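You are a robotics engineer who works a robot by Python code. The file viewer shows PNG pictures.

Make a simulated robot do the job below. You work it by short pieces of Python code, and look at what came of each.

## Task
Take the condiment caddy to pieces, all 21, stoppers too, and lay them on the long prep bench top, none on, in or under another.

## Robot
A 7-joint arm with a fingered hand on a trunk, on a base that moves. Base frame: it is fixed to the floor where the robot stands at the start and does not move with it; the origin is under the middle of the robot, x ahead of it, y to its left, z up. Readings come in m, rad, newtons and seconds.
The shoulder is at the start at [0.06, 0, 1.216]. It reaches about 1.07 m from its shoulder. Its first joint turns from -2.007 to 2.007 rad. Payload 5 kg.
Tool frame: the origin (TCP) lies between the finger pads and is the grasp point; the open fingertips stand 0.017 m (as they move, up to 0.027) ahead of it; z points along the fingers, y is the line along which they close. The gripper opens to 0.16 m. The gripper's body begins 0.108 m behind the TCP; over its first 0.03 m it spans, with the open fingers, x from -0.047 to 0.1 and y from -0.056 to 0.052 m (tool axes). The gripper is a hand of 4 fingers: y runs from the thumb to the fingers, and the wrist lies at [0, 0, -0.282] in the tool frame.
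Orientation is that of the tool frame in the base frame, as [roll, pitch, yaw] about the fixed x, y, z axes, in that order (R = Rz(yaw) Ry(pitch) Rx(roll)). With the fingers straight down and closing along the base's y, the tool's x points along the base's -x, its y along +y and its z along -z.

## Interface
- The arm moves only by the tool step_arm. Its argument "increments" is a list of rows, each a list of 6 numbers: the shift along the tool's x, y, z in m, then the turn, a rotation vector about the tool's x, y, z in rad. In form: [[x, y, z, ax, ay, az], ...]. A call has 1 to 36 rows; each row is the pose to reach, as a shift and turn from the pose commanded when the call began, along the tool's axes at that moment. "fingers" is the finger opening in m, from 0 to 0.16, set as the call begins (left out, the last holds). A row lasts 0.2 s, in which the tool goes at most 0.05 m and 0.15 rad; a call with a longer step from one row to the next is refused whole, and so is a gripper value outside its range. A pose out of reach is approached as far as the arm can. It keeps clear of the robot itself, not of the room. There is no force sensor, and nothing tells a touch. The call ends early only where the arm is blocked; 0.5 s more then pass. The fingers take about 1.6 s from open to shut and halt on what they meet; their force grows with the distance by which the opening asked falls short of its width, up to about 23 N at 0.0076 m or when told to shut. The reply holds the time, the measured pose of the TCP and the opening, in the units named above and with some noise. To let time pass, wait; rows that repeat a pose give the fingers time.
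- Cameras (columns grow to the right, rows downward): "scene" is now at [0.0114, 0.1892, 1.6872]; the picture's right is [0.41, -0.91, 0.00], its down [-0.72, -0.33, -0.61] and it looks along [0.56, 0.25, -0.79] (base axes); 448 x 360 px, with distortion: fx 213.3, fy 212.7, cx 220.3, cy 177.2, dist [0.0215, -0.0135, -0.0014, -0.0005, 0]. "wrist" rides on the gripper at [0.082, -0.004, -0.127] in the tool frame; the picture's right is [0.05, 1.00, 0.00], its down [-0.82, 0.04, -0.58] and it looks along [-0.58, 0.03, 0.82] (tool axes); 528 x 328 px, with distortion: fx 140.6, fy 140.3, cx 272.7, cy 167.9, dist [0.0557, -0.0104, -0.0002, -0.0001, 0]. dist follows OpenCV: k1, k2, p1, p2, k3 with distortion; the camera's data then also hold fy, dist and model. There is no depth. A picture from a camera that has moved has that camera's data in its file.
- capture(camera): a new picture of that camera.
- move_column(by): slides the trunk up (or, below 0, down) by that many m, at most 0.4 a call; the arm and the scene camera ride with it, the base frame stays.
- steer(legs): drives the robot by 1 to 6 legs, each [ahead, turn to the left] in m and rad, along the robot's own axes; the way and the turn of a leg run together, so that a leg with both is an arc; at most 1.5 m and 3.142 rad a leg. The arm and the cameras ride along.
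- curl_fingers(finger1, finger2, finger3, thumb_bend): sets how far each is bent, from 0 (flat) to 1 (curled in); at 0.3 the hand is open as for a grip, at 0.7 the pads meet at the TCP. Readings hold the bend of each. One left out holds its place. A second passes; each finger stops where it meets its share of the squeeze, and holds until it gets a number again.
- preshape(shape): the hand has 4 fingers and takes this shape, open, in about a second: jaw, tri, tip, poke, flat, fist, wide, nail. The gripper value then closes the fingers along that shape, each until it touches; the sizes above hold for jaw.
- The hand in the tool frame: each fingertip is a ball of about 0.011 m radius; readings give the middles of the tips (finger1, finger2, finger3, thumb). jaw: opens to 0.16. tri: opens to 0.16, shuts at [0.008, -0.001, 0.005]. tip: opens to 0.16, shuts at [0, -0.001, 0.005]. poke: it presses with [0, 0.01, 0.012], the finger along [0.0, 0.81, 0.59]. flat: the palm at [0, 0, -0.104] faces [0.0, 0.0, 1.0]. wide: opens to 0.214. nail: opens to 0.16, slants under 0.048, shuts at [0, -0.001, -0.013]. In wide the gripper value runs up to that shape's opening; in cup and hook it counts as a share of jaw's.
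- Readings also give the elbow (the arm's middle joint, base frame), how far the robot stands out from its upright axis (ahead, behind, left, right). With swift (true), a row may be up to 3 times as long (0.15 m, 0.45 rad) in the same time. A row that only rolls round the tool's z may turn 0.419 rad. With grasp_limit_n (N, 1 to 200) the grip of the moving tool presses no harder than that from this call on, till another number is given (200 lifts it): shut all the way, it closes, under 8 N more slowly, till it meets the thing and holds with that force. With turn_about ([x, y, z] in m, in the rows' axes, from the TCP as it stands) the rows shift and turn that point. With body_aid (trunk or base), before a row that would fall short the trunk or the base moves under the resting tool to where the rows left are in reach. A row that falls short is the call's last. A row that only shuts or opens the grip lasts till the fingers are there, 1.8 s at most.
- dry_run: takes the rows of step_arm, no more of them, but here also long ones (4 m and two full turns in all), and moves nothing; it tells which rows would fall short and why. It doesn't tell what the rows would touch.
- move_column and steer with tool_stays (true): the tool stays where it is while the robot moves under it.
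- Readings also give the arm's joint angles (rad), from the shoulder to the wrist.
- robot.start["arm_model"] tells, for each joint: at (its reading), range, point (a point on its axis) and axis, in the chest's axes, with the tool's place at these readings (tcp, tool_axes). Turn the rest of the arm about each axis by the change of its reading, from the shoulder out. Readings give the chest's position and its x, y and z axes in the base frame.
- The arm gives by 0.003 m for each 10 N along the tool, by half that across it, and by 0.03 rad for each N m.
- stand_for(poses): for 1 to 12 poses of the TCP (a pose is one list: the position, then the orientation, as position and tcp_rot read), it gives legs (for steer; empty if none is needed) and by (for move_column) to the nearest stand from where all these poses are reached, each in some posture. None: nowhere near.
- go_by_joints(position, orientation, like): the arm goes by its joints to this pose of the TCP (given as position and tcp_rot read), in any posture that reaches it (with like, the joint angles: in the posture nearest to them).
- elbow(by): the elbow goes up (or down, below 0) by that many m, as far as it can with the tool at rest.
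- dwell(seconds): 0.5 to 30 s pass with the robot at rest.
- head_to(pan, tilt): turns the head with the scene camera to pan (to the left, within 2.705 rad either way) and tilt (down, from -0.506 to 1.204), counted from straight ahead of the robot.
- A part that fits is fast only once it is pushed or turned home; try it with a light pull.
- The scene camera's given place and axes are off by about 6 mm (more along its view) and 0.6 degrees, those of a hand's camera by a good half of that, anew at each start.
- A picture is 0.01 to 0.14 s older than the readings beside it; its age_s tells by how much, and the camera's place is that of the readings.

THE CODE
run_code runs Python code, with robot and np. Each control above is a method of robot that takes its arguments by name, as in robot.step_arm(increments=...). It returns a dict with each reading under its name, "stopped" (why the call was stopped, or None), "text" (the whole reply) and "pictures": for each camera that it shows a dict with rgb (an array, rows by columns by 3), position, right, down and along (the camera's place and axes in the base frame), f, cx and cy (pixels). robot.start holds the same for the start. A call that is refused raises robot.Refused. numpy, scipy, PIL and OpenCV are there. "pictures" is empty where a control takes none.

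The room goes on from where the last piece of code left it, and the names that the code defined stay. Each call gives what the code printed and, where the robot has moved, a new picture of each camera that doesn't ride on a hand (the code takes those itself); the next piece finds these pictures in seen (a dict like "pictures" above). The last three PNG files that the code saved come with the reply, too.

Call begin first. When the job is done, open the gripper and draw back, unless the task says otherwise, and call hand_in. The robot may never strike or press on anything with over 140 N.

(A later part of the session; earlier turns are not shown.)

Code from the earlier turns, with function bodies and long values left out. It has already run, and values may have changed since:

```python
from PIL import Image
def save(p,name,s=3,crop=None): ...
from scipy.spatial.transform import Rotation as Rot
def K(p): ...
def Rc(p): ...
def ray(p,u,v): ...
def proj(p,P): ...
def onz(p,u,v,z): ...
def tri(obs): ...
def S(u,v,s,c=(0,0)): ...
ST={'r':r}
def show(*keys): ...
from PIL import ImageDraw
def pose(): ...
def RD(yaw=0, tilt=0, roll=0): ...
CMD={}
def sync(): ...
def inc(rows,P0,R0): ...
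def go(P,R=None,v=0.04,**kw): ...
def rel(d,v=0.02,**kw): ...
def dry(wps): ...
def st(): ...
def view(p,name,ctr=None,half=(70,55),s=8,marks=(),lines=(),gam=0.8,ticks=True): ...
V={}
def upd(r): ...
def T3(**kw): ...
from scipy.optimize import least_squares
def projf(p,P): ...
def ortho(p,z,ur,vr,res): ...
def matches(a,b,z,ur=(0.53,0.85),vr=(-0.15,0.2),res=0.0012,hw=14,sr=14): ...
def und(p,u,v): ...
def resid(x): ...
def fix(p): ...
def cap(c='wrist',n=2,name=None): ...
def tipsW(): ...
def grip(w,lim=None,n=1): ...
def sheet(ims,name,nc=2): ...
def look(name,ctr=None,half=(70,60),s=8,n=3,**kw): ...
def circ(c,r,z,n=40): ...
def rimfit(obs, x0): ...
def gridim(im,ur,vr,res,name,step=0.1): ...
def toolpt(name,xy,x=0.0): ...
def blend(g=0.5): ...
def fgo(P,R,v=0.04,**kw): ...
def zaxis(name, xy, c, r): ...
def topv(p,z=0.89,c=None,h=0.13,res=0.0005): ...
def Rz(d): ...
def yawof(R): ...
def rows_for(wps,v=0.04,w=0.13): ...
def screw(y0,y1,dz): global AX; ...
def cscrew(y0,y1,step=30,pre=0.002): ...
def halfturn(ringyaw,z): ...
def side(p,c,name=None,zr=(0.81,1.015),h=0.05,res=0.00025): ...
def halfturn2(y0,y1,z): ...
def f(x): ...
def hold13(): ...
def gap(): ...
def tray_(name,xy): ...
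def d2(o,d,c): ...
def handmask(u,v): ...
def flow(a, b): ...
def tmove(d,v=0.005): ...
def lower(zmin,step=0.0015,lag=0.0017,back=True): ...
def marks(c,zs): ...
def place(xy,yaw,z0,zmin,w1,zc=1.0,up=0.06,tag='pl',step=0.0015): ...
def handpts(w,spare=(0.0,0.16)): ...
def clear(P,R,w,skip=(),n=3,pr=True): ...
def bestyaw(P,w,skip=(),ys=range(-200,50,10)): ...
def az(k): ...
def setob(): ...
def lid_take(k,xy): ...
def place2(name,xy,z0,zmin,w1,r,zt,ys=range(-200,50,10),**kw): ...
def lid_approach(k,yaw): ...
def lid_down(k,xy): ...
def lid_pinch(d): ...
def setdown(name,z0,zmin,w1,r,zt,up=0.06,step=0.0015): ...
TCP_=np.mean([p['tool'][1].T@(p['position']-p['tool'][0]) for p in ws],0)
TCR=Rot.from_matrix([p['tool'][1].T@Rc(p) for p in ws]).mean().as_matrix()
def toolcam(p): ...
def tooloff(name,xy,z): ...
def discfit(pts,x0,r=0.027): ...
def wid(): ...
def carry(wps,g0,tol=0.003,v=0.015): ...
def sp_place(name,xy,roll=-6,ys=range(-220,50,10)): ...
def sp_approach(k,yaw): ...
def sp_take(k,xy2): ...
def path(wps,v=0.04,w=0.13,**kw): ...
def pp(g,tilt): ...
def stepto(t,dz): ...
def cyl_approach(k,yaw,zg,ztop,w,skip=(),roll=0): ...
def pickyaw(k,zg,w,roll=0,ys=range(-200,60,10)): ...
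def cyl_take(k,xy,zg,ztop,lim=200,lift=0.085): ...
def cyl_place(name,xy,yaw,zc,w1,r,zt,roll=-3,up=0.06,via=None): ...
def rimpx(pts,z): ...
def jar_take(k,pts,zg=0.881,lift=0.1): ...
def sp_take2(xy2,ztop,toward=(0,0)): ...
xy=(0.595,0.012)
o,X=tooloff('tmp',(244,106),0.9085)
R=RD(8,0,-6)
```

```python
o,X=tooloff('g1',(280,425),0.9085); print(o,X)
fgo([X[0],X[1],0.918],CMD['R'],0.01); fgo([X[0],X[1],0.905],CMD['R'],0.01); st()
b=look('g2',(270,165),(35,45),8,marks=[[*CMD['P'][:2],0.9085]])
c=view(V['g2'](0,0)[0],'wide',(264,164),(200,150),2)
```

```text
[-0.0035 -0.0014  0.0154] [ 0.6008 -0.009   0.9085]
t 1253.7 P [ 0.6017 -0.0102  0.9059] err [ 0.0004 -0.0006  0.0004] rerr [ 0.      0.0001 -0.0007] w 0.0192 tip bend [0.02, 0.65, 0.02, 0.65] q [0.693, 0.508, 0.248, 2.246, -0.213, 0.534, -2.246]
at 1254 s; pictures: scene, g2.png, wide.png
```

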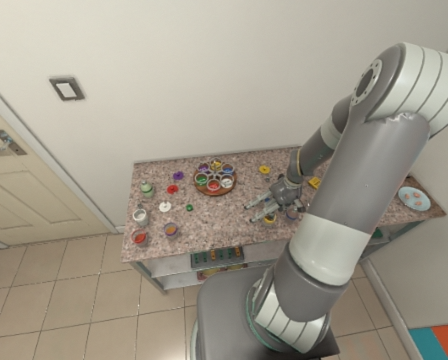

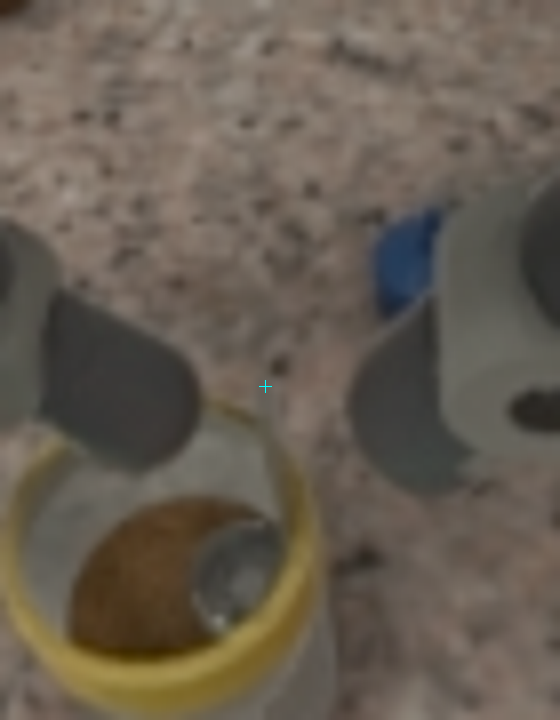

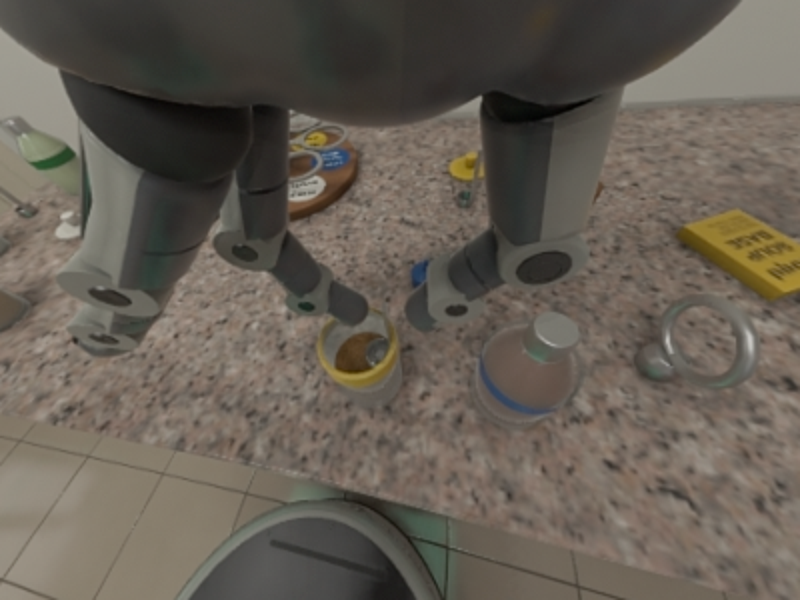

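```python
sp_take2((268,386),0.9085,(0,0.002))
```

```text
[ 0.0018  0.0001 -0.003 ]
t 1257.0 P [ 0.5997 -0.01    0.9057] err [ 0.0007 -0.0005  0.0002] rerr [ 0.      0.0001 -0.0007] w 0.0002 tip bend [0.15, 0.7, 0.15, 0.71] q [0.696, 0.504, 0.248, 2.255, -0.211, 0.529, -2.244]
at 1262 s; pictures: scene, tmp.png, g3.png, sh.png
```

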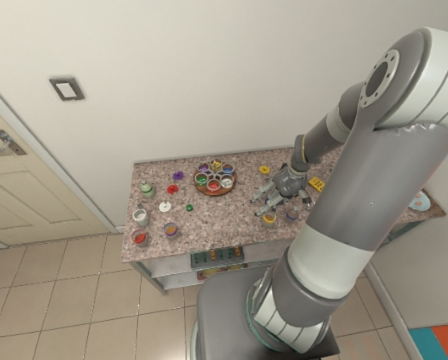

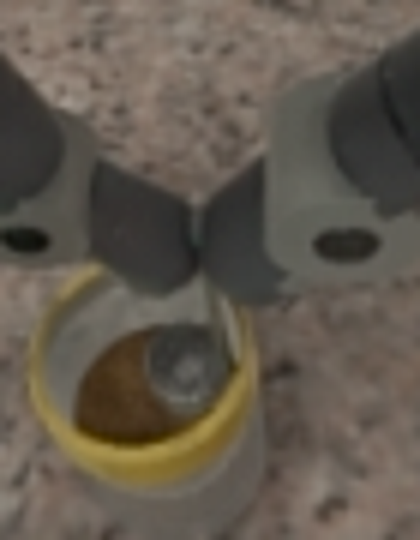

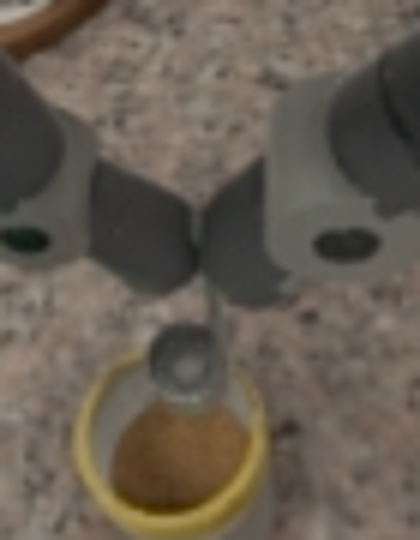

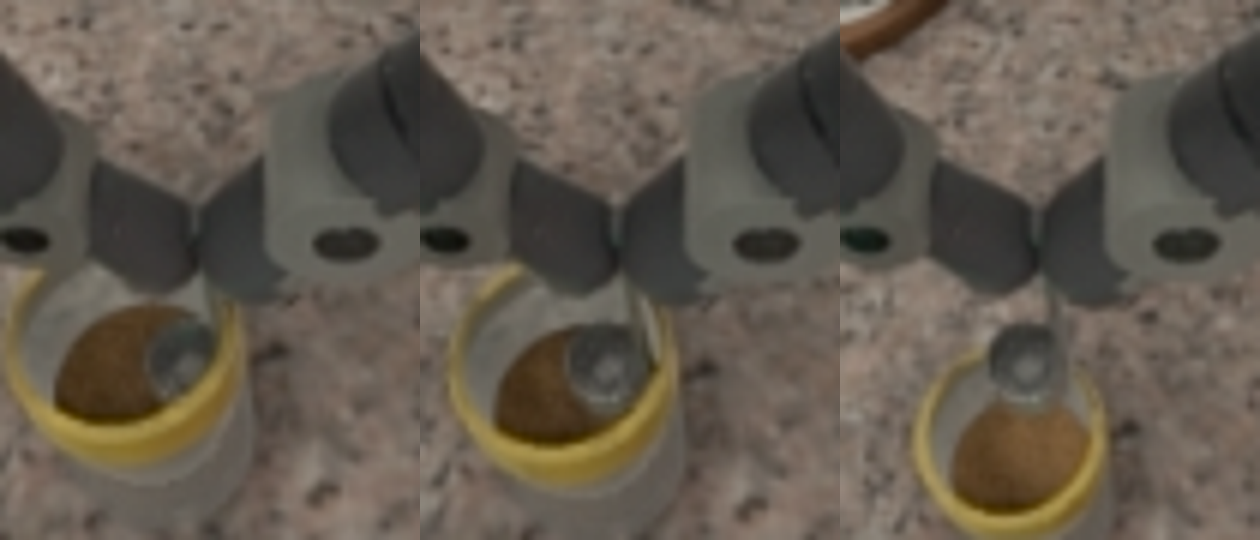

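```python
sp_place('sp_yellow',(0.775,0.02),ys=range(-140,30,10))
```

```text
yaw (0.03, -30, -90)
clear [(0.0382, 'bluestop', 4), (0.0402, 'yellowlid', 3), (0.041, 'sp_red', 3)]
touch [(0.8728, -0.9), (0.8712, -0.3), (0.8698, 0.4), (0.8683, 1.8)] contact z 0.8708691789223442
at 1279 s; pictures: scene, tmp.png, pl.png
```

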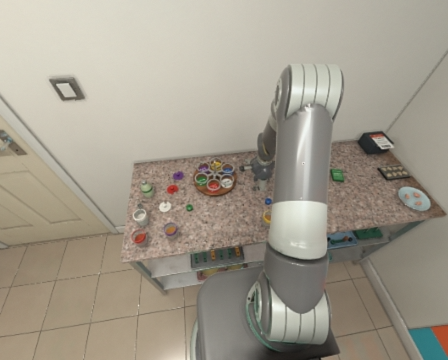

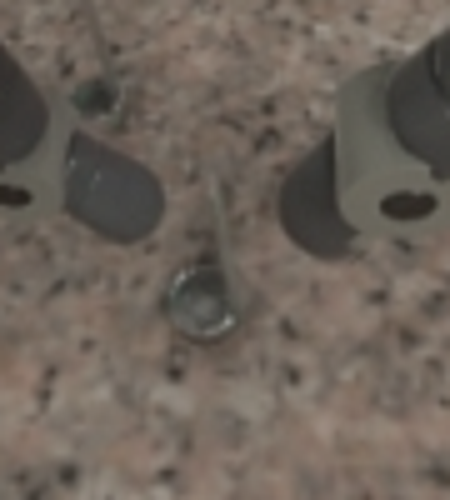

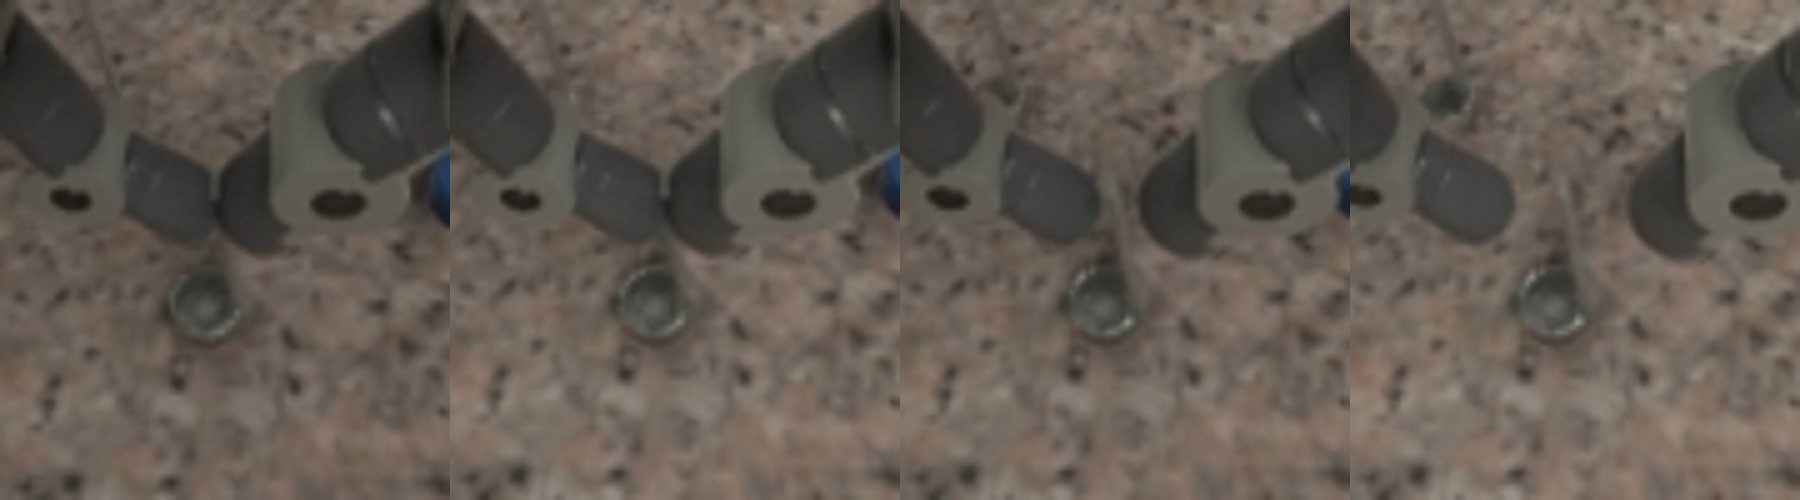

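```python
rel([0,0,0.03],0.008); rel([0,0,0.11],0.03); blend()
fgo([0.80,0.2,1.01],RD(0,0,0),0.035,fingers=0.12)
a=look('r0',(270,150),(90,90),4)
R=RD(5,45,0)
print(dry([([0.78,0.19,0.99],R),([0.76,0.19,0.885],R)]))
```

```text
every row is in reach
fingertips at the last pose, as now bent (base frame): [[0.539, 0.565, 0.873], [0.596, 0.534, 0.88], [0.579, 0.584, 0.914], [0.663, 0.406, 0.881]]
at 1285 s; pictures: scene, r0.png
```

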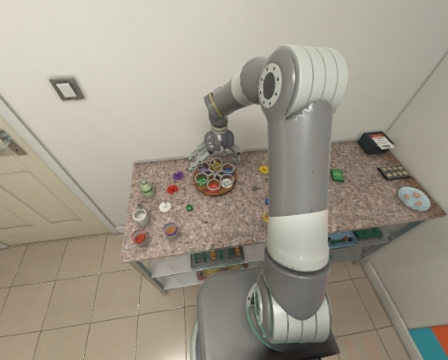

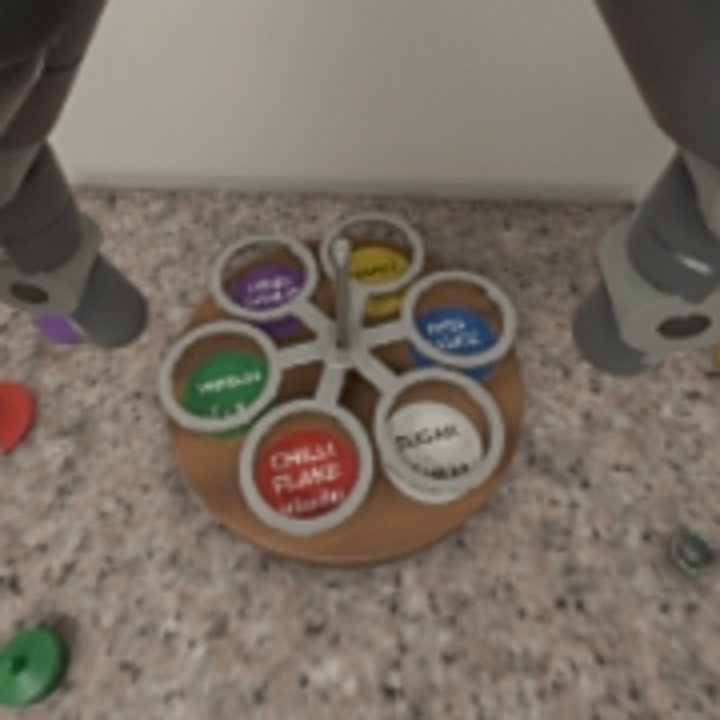

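```python
R=RD(0,45,0)
print(clear([0.79,0.21,0.89],R,0.12))
path([([0.77,0.21,0.99],R,0.03),([0.77,0.21,0.89],R,0.02),([0.79,0.21,0.89],R,0.01)],w=0.1); blend(); st()
a=look('r1',(270,160),(70,45),8,n=5)
p=V['r1'](0,0)[0]; print(p['position'])
I=side(p,(0.884,0.2097),zr=(0.80,0.96),h=0.06,res=0.0002); I.save('sd.png')
```

```text
clear [(0.023, 'rack', 2), (0.0365, 'greenstop', 1), (0.0545, 'tray', 2)]
0.023
t 1288.7 P [0.7908 0.2086 0.8903] err [ 0.0004 -0.0007  0.0001] rerr [0.0011 0.0017 0.0037] w 0.1188 tip bend [0.01, 0.4, 0.02, 0.4] q [-0.768, 0.846, -0.6, 2.34, 0.079, -0.792, -0.716]
[0.6449 0.206  0.9217]
at 1289 s; pictures: scene, r1.png, sd.png
```

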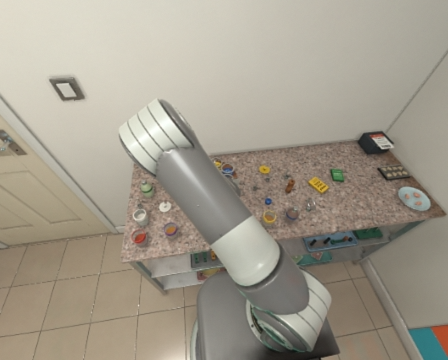

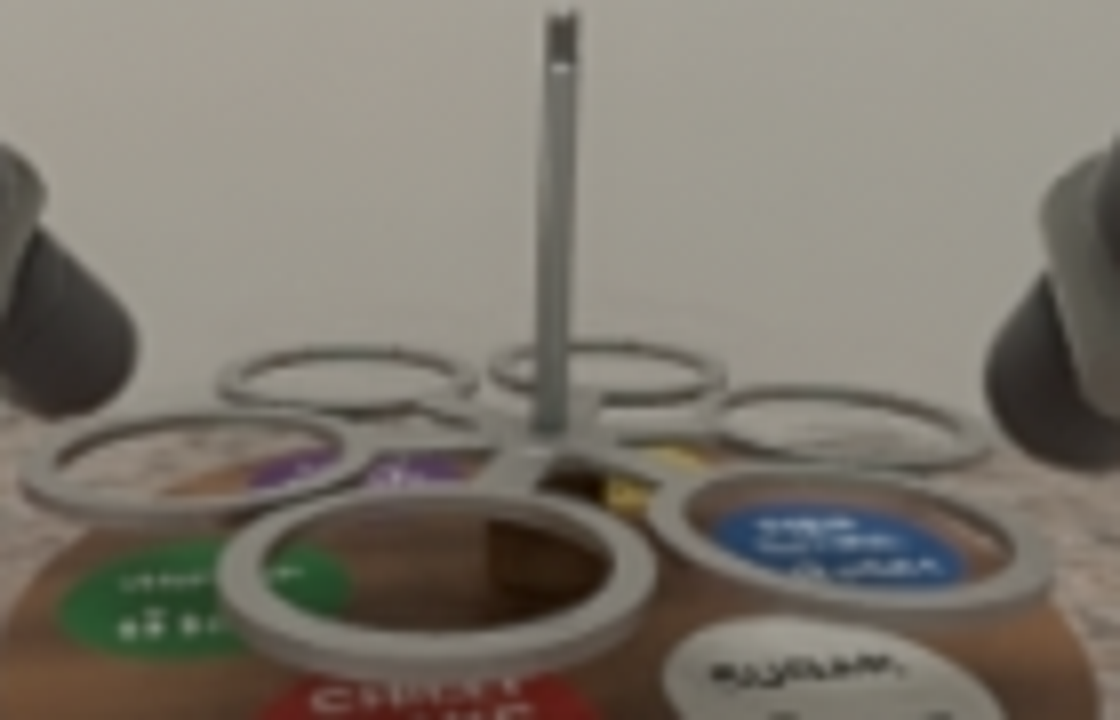

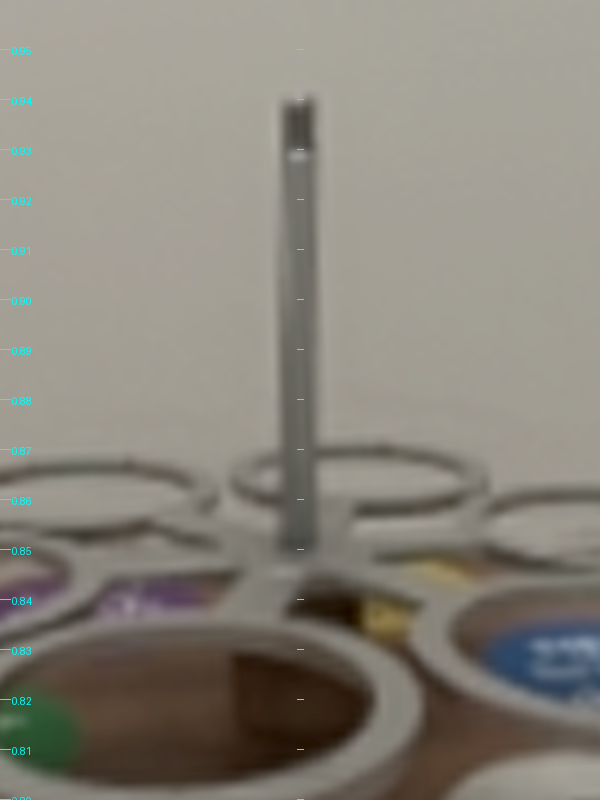

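```python
path([([0.77,0.21,0.92],None,0.015),([0.77,0.21,1.0],RD(0,45,0),0.025),([0.82,0.21,1.02],RD(18,0,-1.3),0.025)],w=0.1); blend()
grip(0.087); print(np.round(ST['r']['fingertips'],4),gap())
grip(0.11); print(np.round(ST['r']['fingertips'],4),gap())
fgo([0.884,0.2097,1.0],RD(18,0,-1.3),0.02); fgo([0.884,0.2097,0.90],RD(18,0,-1.3),0.015); st()
a=look('r2',(270,165),(100,80),5,n=4)
```

```text
[[ 0.0302  0.1253 -0.015 ]
 [-0.0003  0.0522  0.0055]
 [-0.0296  0.1239 -0.0138]
 [ 0.0009 -0.0568  0.0038]] 0.08700000000000002
[[ 0.0297  0.123  -0.0128]
 [ 0.0001  0.0651  0.006 ]
 [-0.0306  0.1256 -0.0143]
 [ 0.0004 -0.0669  0.003 ]] 0.11000000000000001
t 1303.8 P [0.8847 0.2082 0.8996] err [ 0.0004 -0.0007 -0.0002] rerr [0.0008 0.0014 0.0011] w 0.1051 tip bend [0.02, 0.43, 0.01, 0.44] q [0.274, 1.004, 0.578, 1.395, -0.88, 1.08, -1.724]
at 1304 s; pictures: scene, r2.png
```

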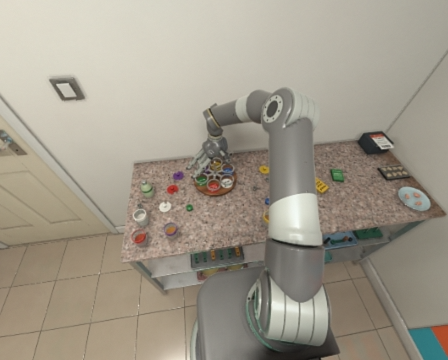

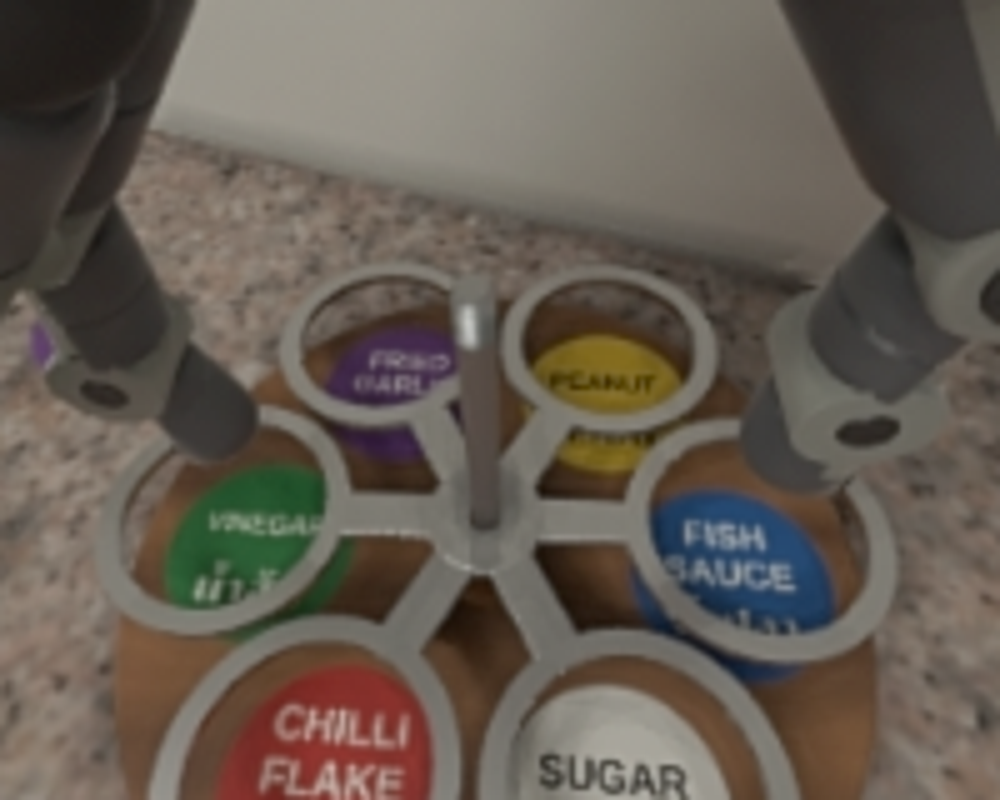

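```python
def handcam(name):
    p=V[name](0,0)[0]; q=dict(p); P,R=CMD['P'],CMD['R']
    q['position']=P+R@TCP_; q['right'],q['down'],q['along']=(R@TCR).T; return q
def rackview(name,z,out,cen=None,az=None,h=0.12,res=0.0003):
    q=handcam(name); P=CMD['P']; ur=(P[0]-h,P[0]+h); vr=(P[1]-h,P[1]+h)
    im=ortho(q,z,ur,vr,res)[0]; I=Image.fromarray((255*(im/255.)**0.8).astype('u1')); D=ImageDraw.Draw(I)
    f=lambda X:((vr[1]-X[1])/res,(ur[1]-X[0])/res)
    if cen is not None:
        for k in range(6):
            c=np.array(cen)+0.0705*np.array([np.cos(np.radians(az+60*k)),np.sin(np.radians(az+60*k))])
            for r in (0.027,0.0335):
                x,y=f(c); D.ellipse([x-r/res,y-r/res,x+r/res,y+r/res],outline=(0,255,255))
    x,y=f(P); D.line([x-5,y,x+5,y],fill=(255,0,0)); D.line([x,y-5,x,y+5],fill=(255,0,0))
    I.save(out+'.png'); return im,ur,vr,res
im,ur,vr,res=rackview('r2',0.851,'ro',CMD['P'][:2],108); print(CMD['P'])
```

```text
[0.8844 0.209  0.8998]
at 1304 s; pictures: ro.png
```

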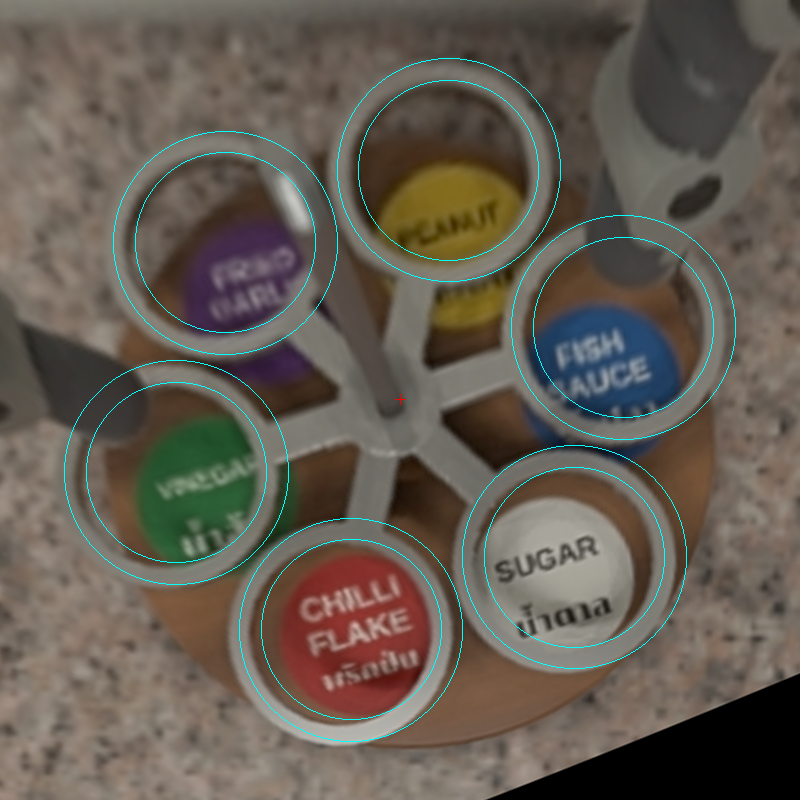

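```python
R=RD(18,0,-1.3)
fgo([0.8832,0.2133,0.875],R,0.008)
a=look('r3',(270,165),(100,80),5,n=4)
fgo([0.8832,0.2133,0.8535],R,0.005); st()
b=look('r4',(270,165),(100,80),5,n=6)
c=view(V['r4'](0,0)[0],'hub',(270,160),(25,25),16)
```

```text
t 1307.3 P [0.8827 0.2137 0.8534] err [-0.0002  0.0002 -0.    ] rerr [0.0008 0.0014 0.0011] w 0.1051 tip bend [0.02, 0.43, 0.01, 0.44] q [0.248, 1.077, 0.55, 1.381, -0.888, 1.009, -1.679]
at 1308 s; pictures: scene, r3.png, r4.png, hub.png
```

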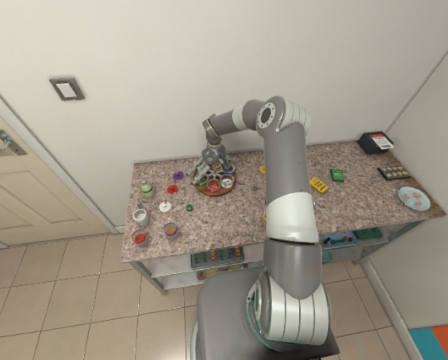

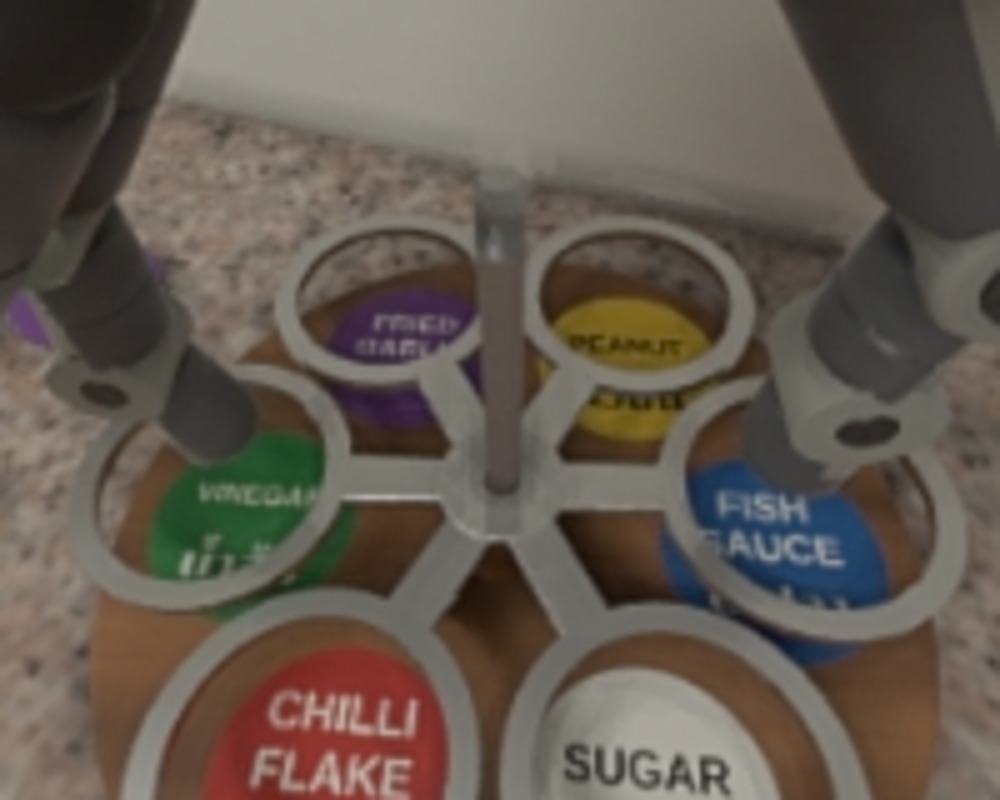

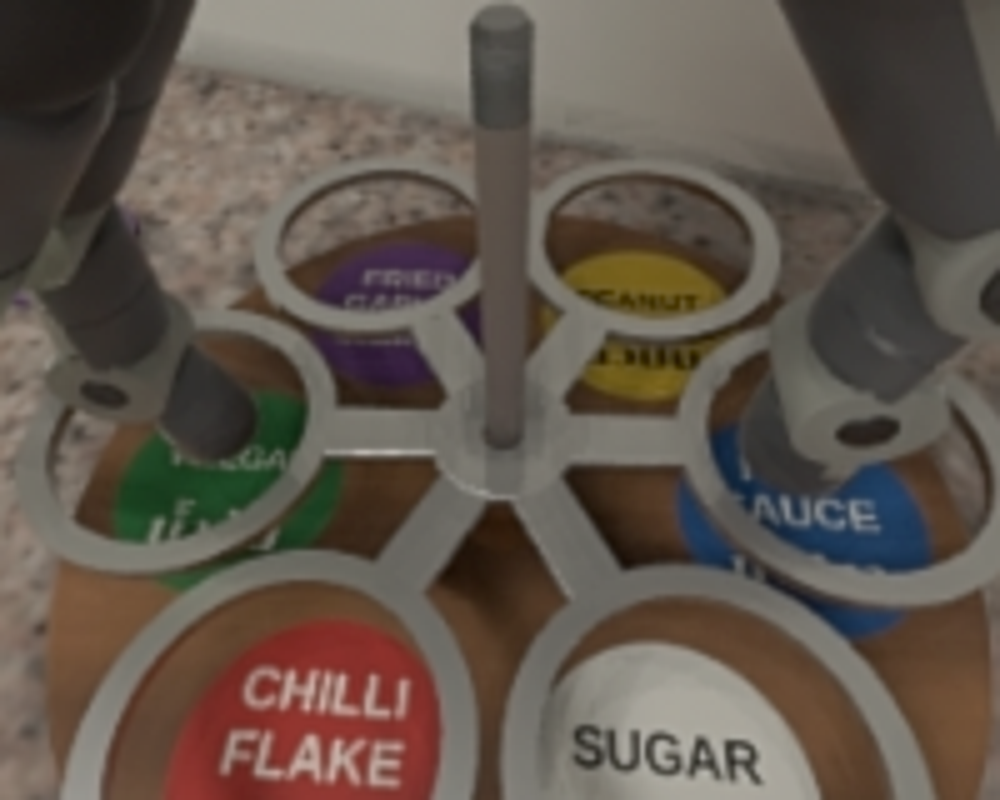

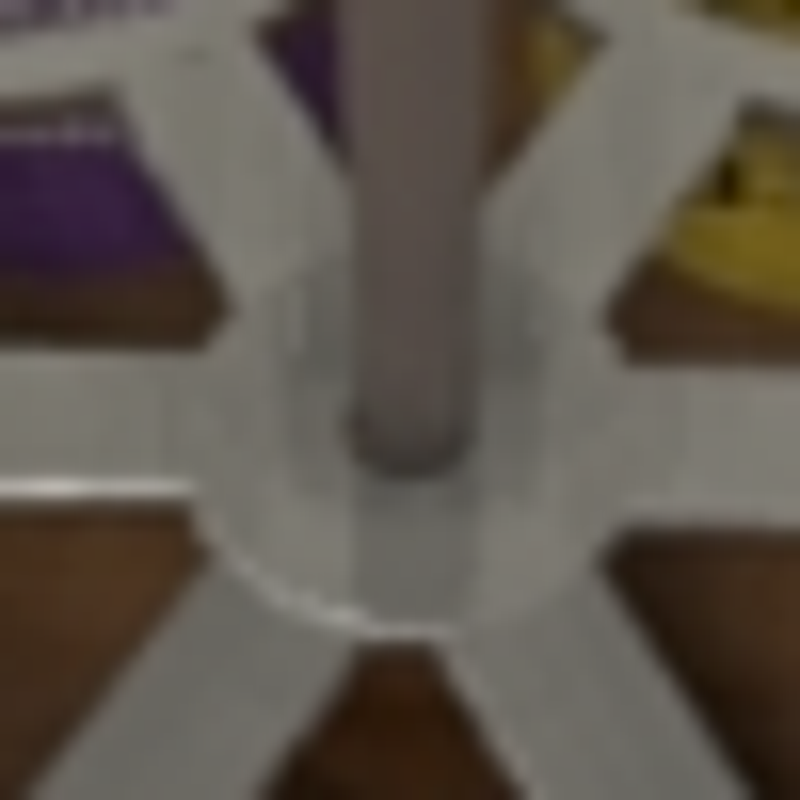

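```python
im,ur,vr,res=rackview('r4',0.851,'ro',(0.8838,0.2114),108)
t=np.array(ST['r']['fingertips']); print(CMD['P']+t@CMD['R'].T)
print(tooloff('r4',(504,436),0.851))
```

```text
[[0.8169 0.321  0.869 ]
 [0.8627 0.2755 0.8489]
 [0.8734 0.3421 0.8705]
 [0.9032 0.1498 0.849 ]]
(array([ 0.0031, -0.0024,  0.0024]), array([0.8807, 0.2103, 0.851 ]))
at 1308 s; pictures: ro.png
```

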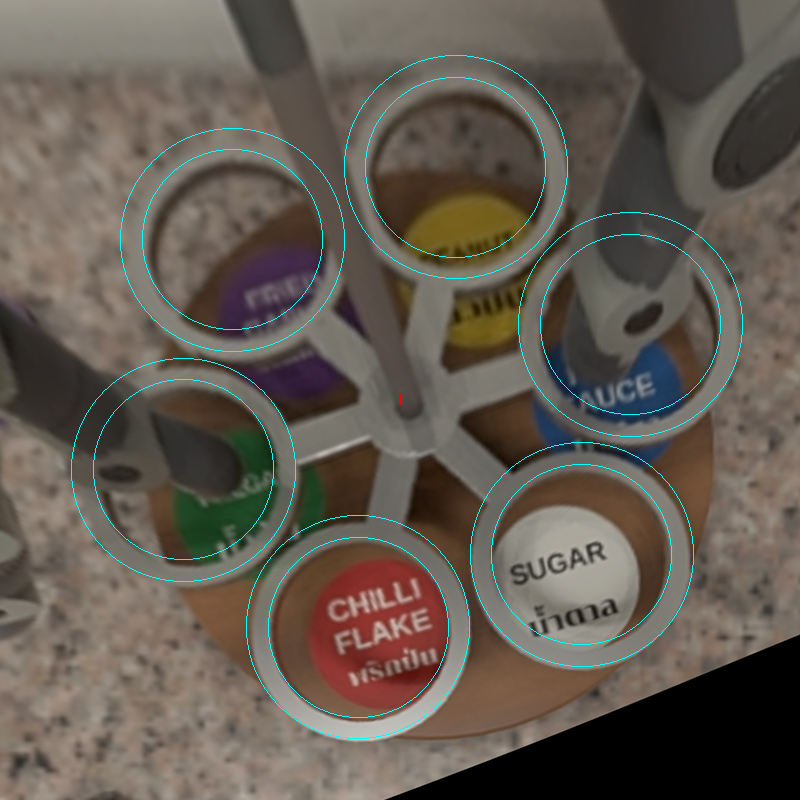

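```python
print(tooloff('r4',(504,436),0.8485))
go([*CMD['P'][:2],0.8503],None,0.003); tmove([0.0007,0,0])
grip(0.094,15); print(gap())
upd(robot.curl_fingers(finger1=0.0,finger3=0.0,finger2=0.7,thumb_bend=0.7)); print(gap(), np.round(ST['r']['fingertips'],4)); st()
a=look('k1',(270,165),(100,80),4,n=2)
rel([0,0,0.015],0.002); st(); print(gap())
b=look('k2',(270,165),(100,80),4,n=2); sheet([a,b],'sh')
```

```text
(array([ 0.0016, -0.0024,  0.0049]), array([0.8821, 0.2109, 0.8485]))
0.0947
0.08310000000000001 [[ 0.0293  0.1187 -0.0092]
 [ 0.      0.054   0.0095]
 [-0.0297  0.1256 -0.0161]
 [-0.0001 -0.0511  0.0065]]
t 1311.1 P [0.8829 0.2077 0.8497] err [ 0.0006 -0.0056 -0.0006] rerr [ 0.0058  0.0004 -0.0009] w 0.1585 fingers bend [0.05, 0.48, 0.01, 0.55] q [0.251, 1.079, 0.546, 1.381, -0.892, 1.004, -1.677]
t 1313.4 P [0.8817 0.2096 0.8618] err [-0.0006 -0.0037 -0.0035] rerr [0.0028 0.0003 0.0031] w 0.1576 fingers bend [0.06, 0.48, 0.01, 0.55] q [0.257, 1.058, 0.552, 1.393, -0.885, 1.016, -1.684]
0.08460000000000001
at 1314 s; pictures: scene, k1.png, k2.png, sh.png
```

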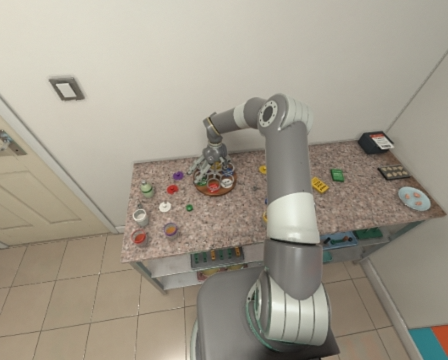

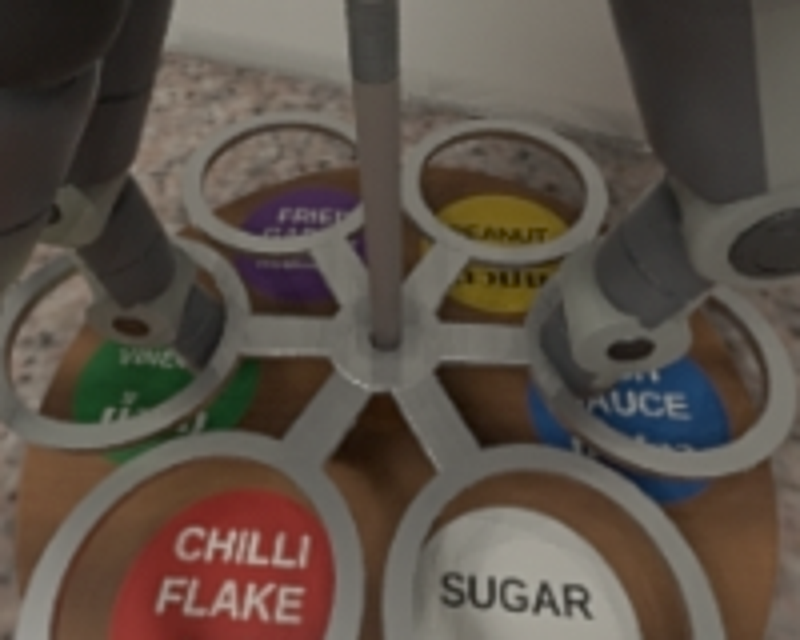

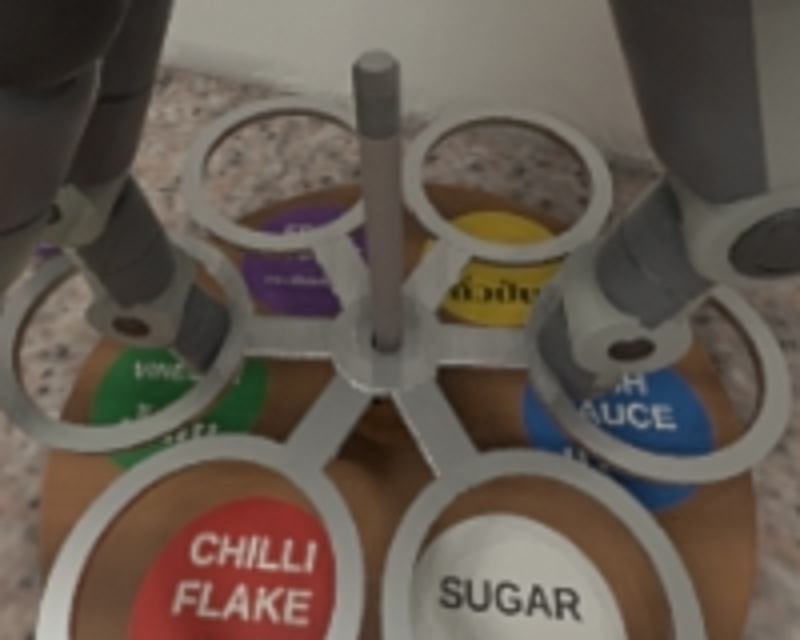

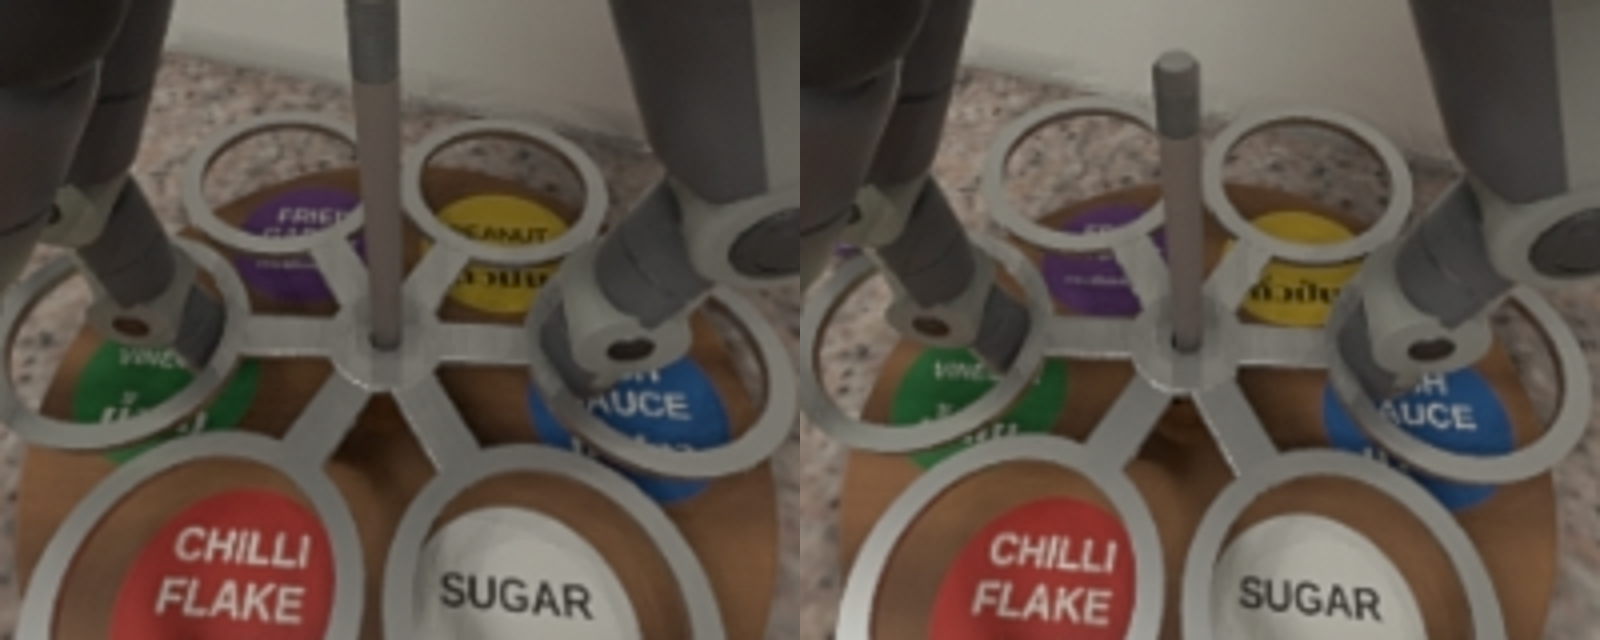

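```python
tmove([0,-0.004,0]); st()
ims=[]
for i in range(3):
    rel([0,0,0.012],0.002); st(); print(gap())
    ims.append(look('k%d'%(3+i),(270,165),(100,80),3,n=1))
sheet(ims,'sh',3)
```

```text
t 1314.4 P [0.8835 0.2077 0.8624] err [ 0.     -0.0018 -0.0028] rerr [ 0.0018 -0.0006  0.0011] w 0.1567 fingers bend [0.06, 0.47, 0.01, 0.55] q [0.26, 1.058, 0.553, 1.388, -0.883, 1.023, -1.693]
t 1315.9 P [0.8825 0.2065 0.8746] err [-0.001  -0.0029 -0.0026] rerr [ 0.0018 -0.0006  0.0011] w 0.1567 fingers bend [0.06, 0.47, 0.01, 0.55] q [0.276, 1.044, 0.578, 1.396, -0.902, 1.045, -1.691]
0.08249999999999999
t 1317.9 P [0.883  0.2073 0.8873] err [-0.0005 -0.0022 -0.0019] rerr [ 0.0018 -0.0006  0.0011] w 0.1567 fingers bend [0.06, 0.47, 0.01, 0.55] q [0.279, 1.023, 0.583, 1.4, -0.897, 1.063, -1.703]
0.08249999999999999
t 1319.9 P [0.8842 0.2069 0.8991] err [ 0.0007 -0.0026 -0.0021] rerr [0.0008 0.0034 0.0012] w 0.1566 fingers bend [0.06, 0.47, 0.01, 0.55] q [0.281, 1.005, 0.588, 1.4, -0.892, 1.082, -1.716]
0.08249999999999999
at 1320 s; pictures: scene, k4.png, k5.png, sh.png
```

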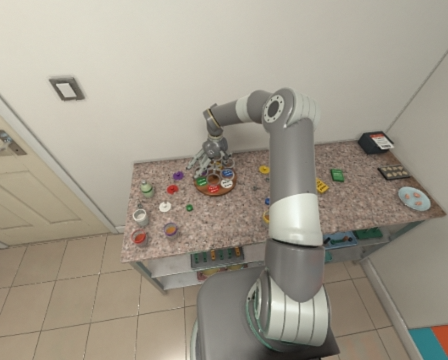

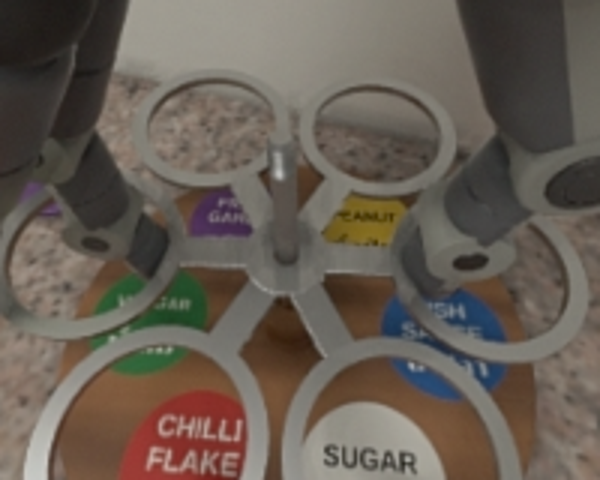

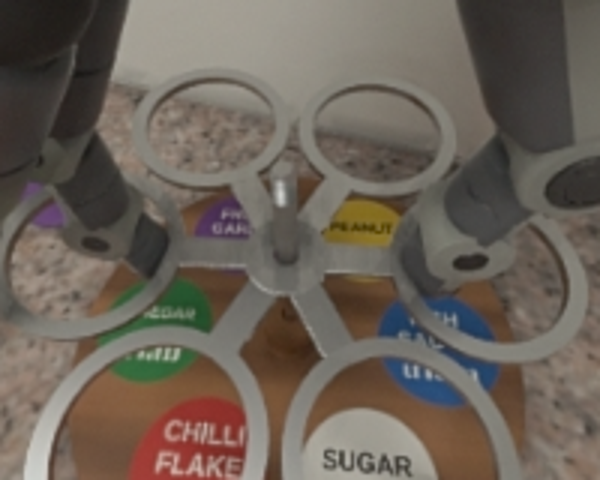

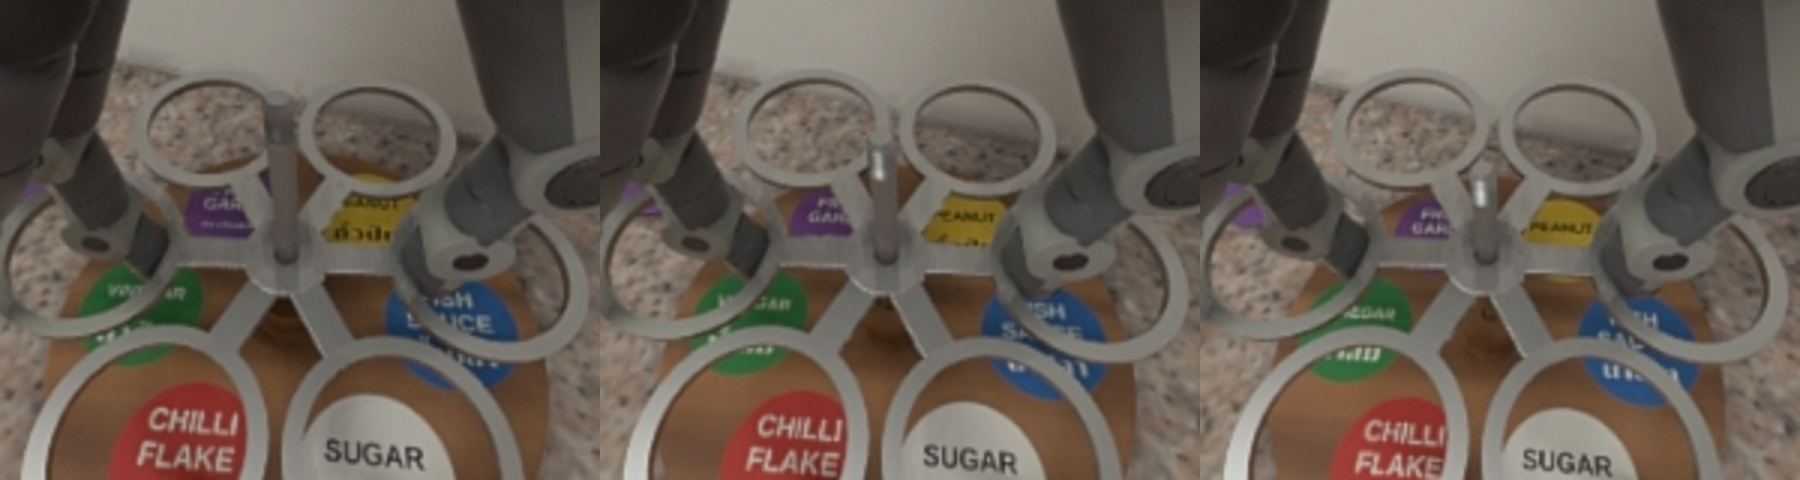

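```python
tmove([0,-0.0012,0])
ims=[]
for d in (0.025,0.015,0.025):
    rel([0,0,d],0.002); st(); print(gap())
    ims.append(look('k6',(270,165),(100,80),3,n=1))
sheet(ims,'sh',3)
```

```text
t 1323.7 P [0.884  0.2078 0.9241] err [ 0.0001 -0.0006 -0.0021] rerr [ 0.0008  0.0004 -0.0009] w 0.1565 fingers bend [0.06, 0.47, 0.01, 0.56] q [0.288, 0.963, 0.599, 1.401, -0.88, 1.126, -1.745]
0.0844
t 1326.2 P [0.8837 0.2067 0.9389] err [-0.0002 -0.0017 -0.0023] rerr [-0.0002  0.0014 -0.0019] w 0.1563 fingers bend [0.06, 0.47, 0.01, 0.56] q [0.293, 0.942, 0.606, 1.401, -0.873, 1.148, -1.761]
0.08410000000000001
t 1329.5 P [0.8835 0.2084 0.9652] err [-0.0004  0.     -0.001 ] rerr [-0.0002  0.0004  0.0011] w 0.1553 fingers bend [0.06, 0.47, 0.01, 0.56] q [0.295, 0.908, 0.614, 1.395, -0.864, 1.194, -1.787]
0.08460000000000001
at 1330 s; pictures: scene, k6.png, sh.png
```

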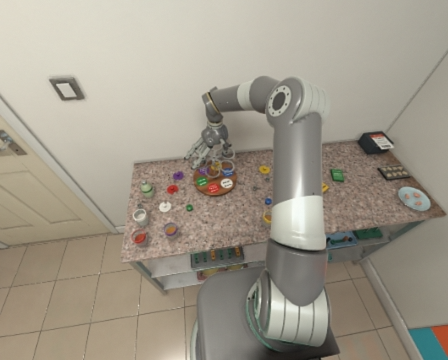

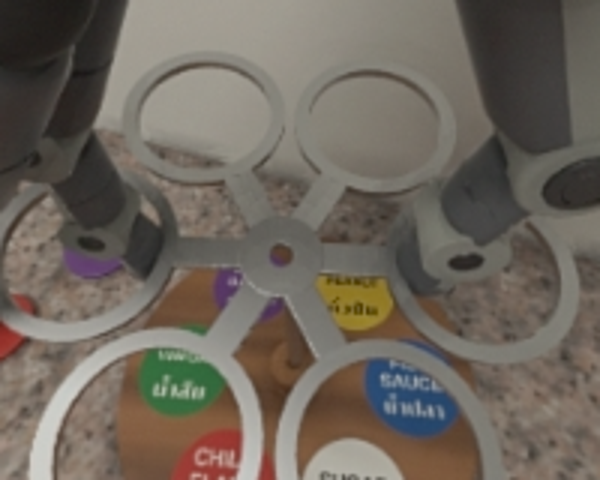

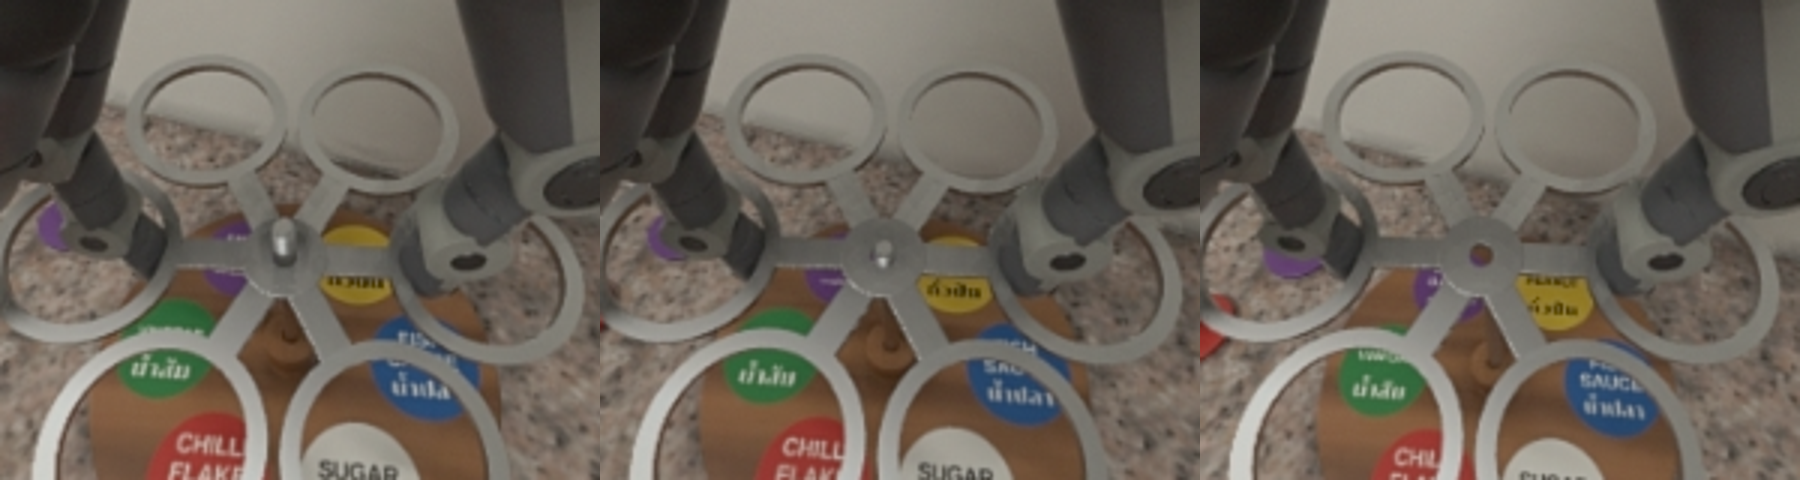

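```python
def racktilt(name,hub,rings):
    # rings: list of (px, azimuth deg in tool frame measured from +y towards -x)
    rs=[]
    for xy in [hub]+[r[0] for r in rings]:
        p,u,v=V[name](*xy); rs.append(ray(toolcam(p),u,v))
    M=[np.zeros(3)]+[0.0705*np.array([-np.sin(np.radians(a)),np.cos(np.radians(a)),0]) for _,a in rings]
    def f(x):
        Rr=Rot.from_rotvec(x[3:]).as_matrix(); e=[]
        for (o,d),m in zip(rs,M):
            X=x[:3]+Rr@m-o; e+=list(X-d*(X@d)/(d@d))
        return e
    s=least_squares(f,np.zeros(6)); return s.x[:3],np.degrees(s.x[3:]),np.abs(s.fun).max()
print(racktilt('k6',(281,254),[((205,121),60),((374,129),120),((80,258),0),((480,272),180),((152,432),-60),((385,447),-120)]))
rel([0,0,0.012],0.004); g0=gap()
carry([([0.76,0.207,0.978],RD(9,0,-1.3)),([0.65,0.205,0.97],RD(0,0,-1.3)),([0.65,0.205,0.88],RD(0,0,-1.3))],g0,tol=0.004,v=0.01)
st(); a=look('k7',(270,175),(120,100),4,n=2)
```

```text
(array([-0.0006,  0.0058,  0.0065]), array([ -1.1549, -10.3488,  -0.1944]), np.float64(0.0033241064033174977))
0.0846 0.0846 0.0846 t 1339.3 P [0.6494 0.2043 0.8775] err [-0.0003 -0.0003 -0.0012] rerr [-0.0013 -0.0034 -0.0026] w 0.1552 fingers bend [0.06, 0.47, 0.01, 0.56] q [0.304, 0.627, 0.48, 2.234, -0.789, 0.475, -0.97]
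at 1340 s; pictures: scene, k7.png
```

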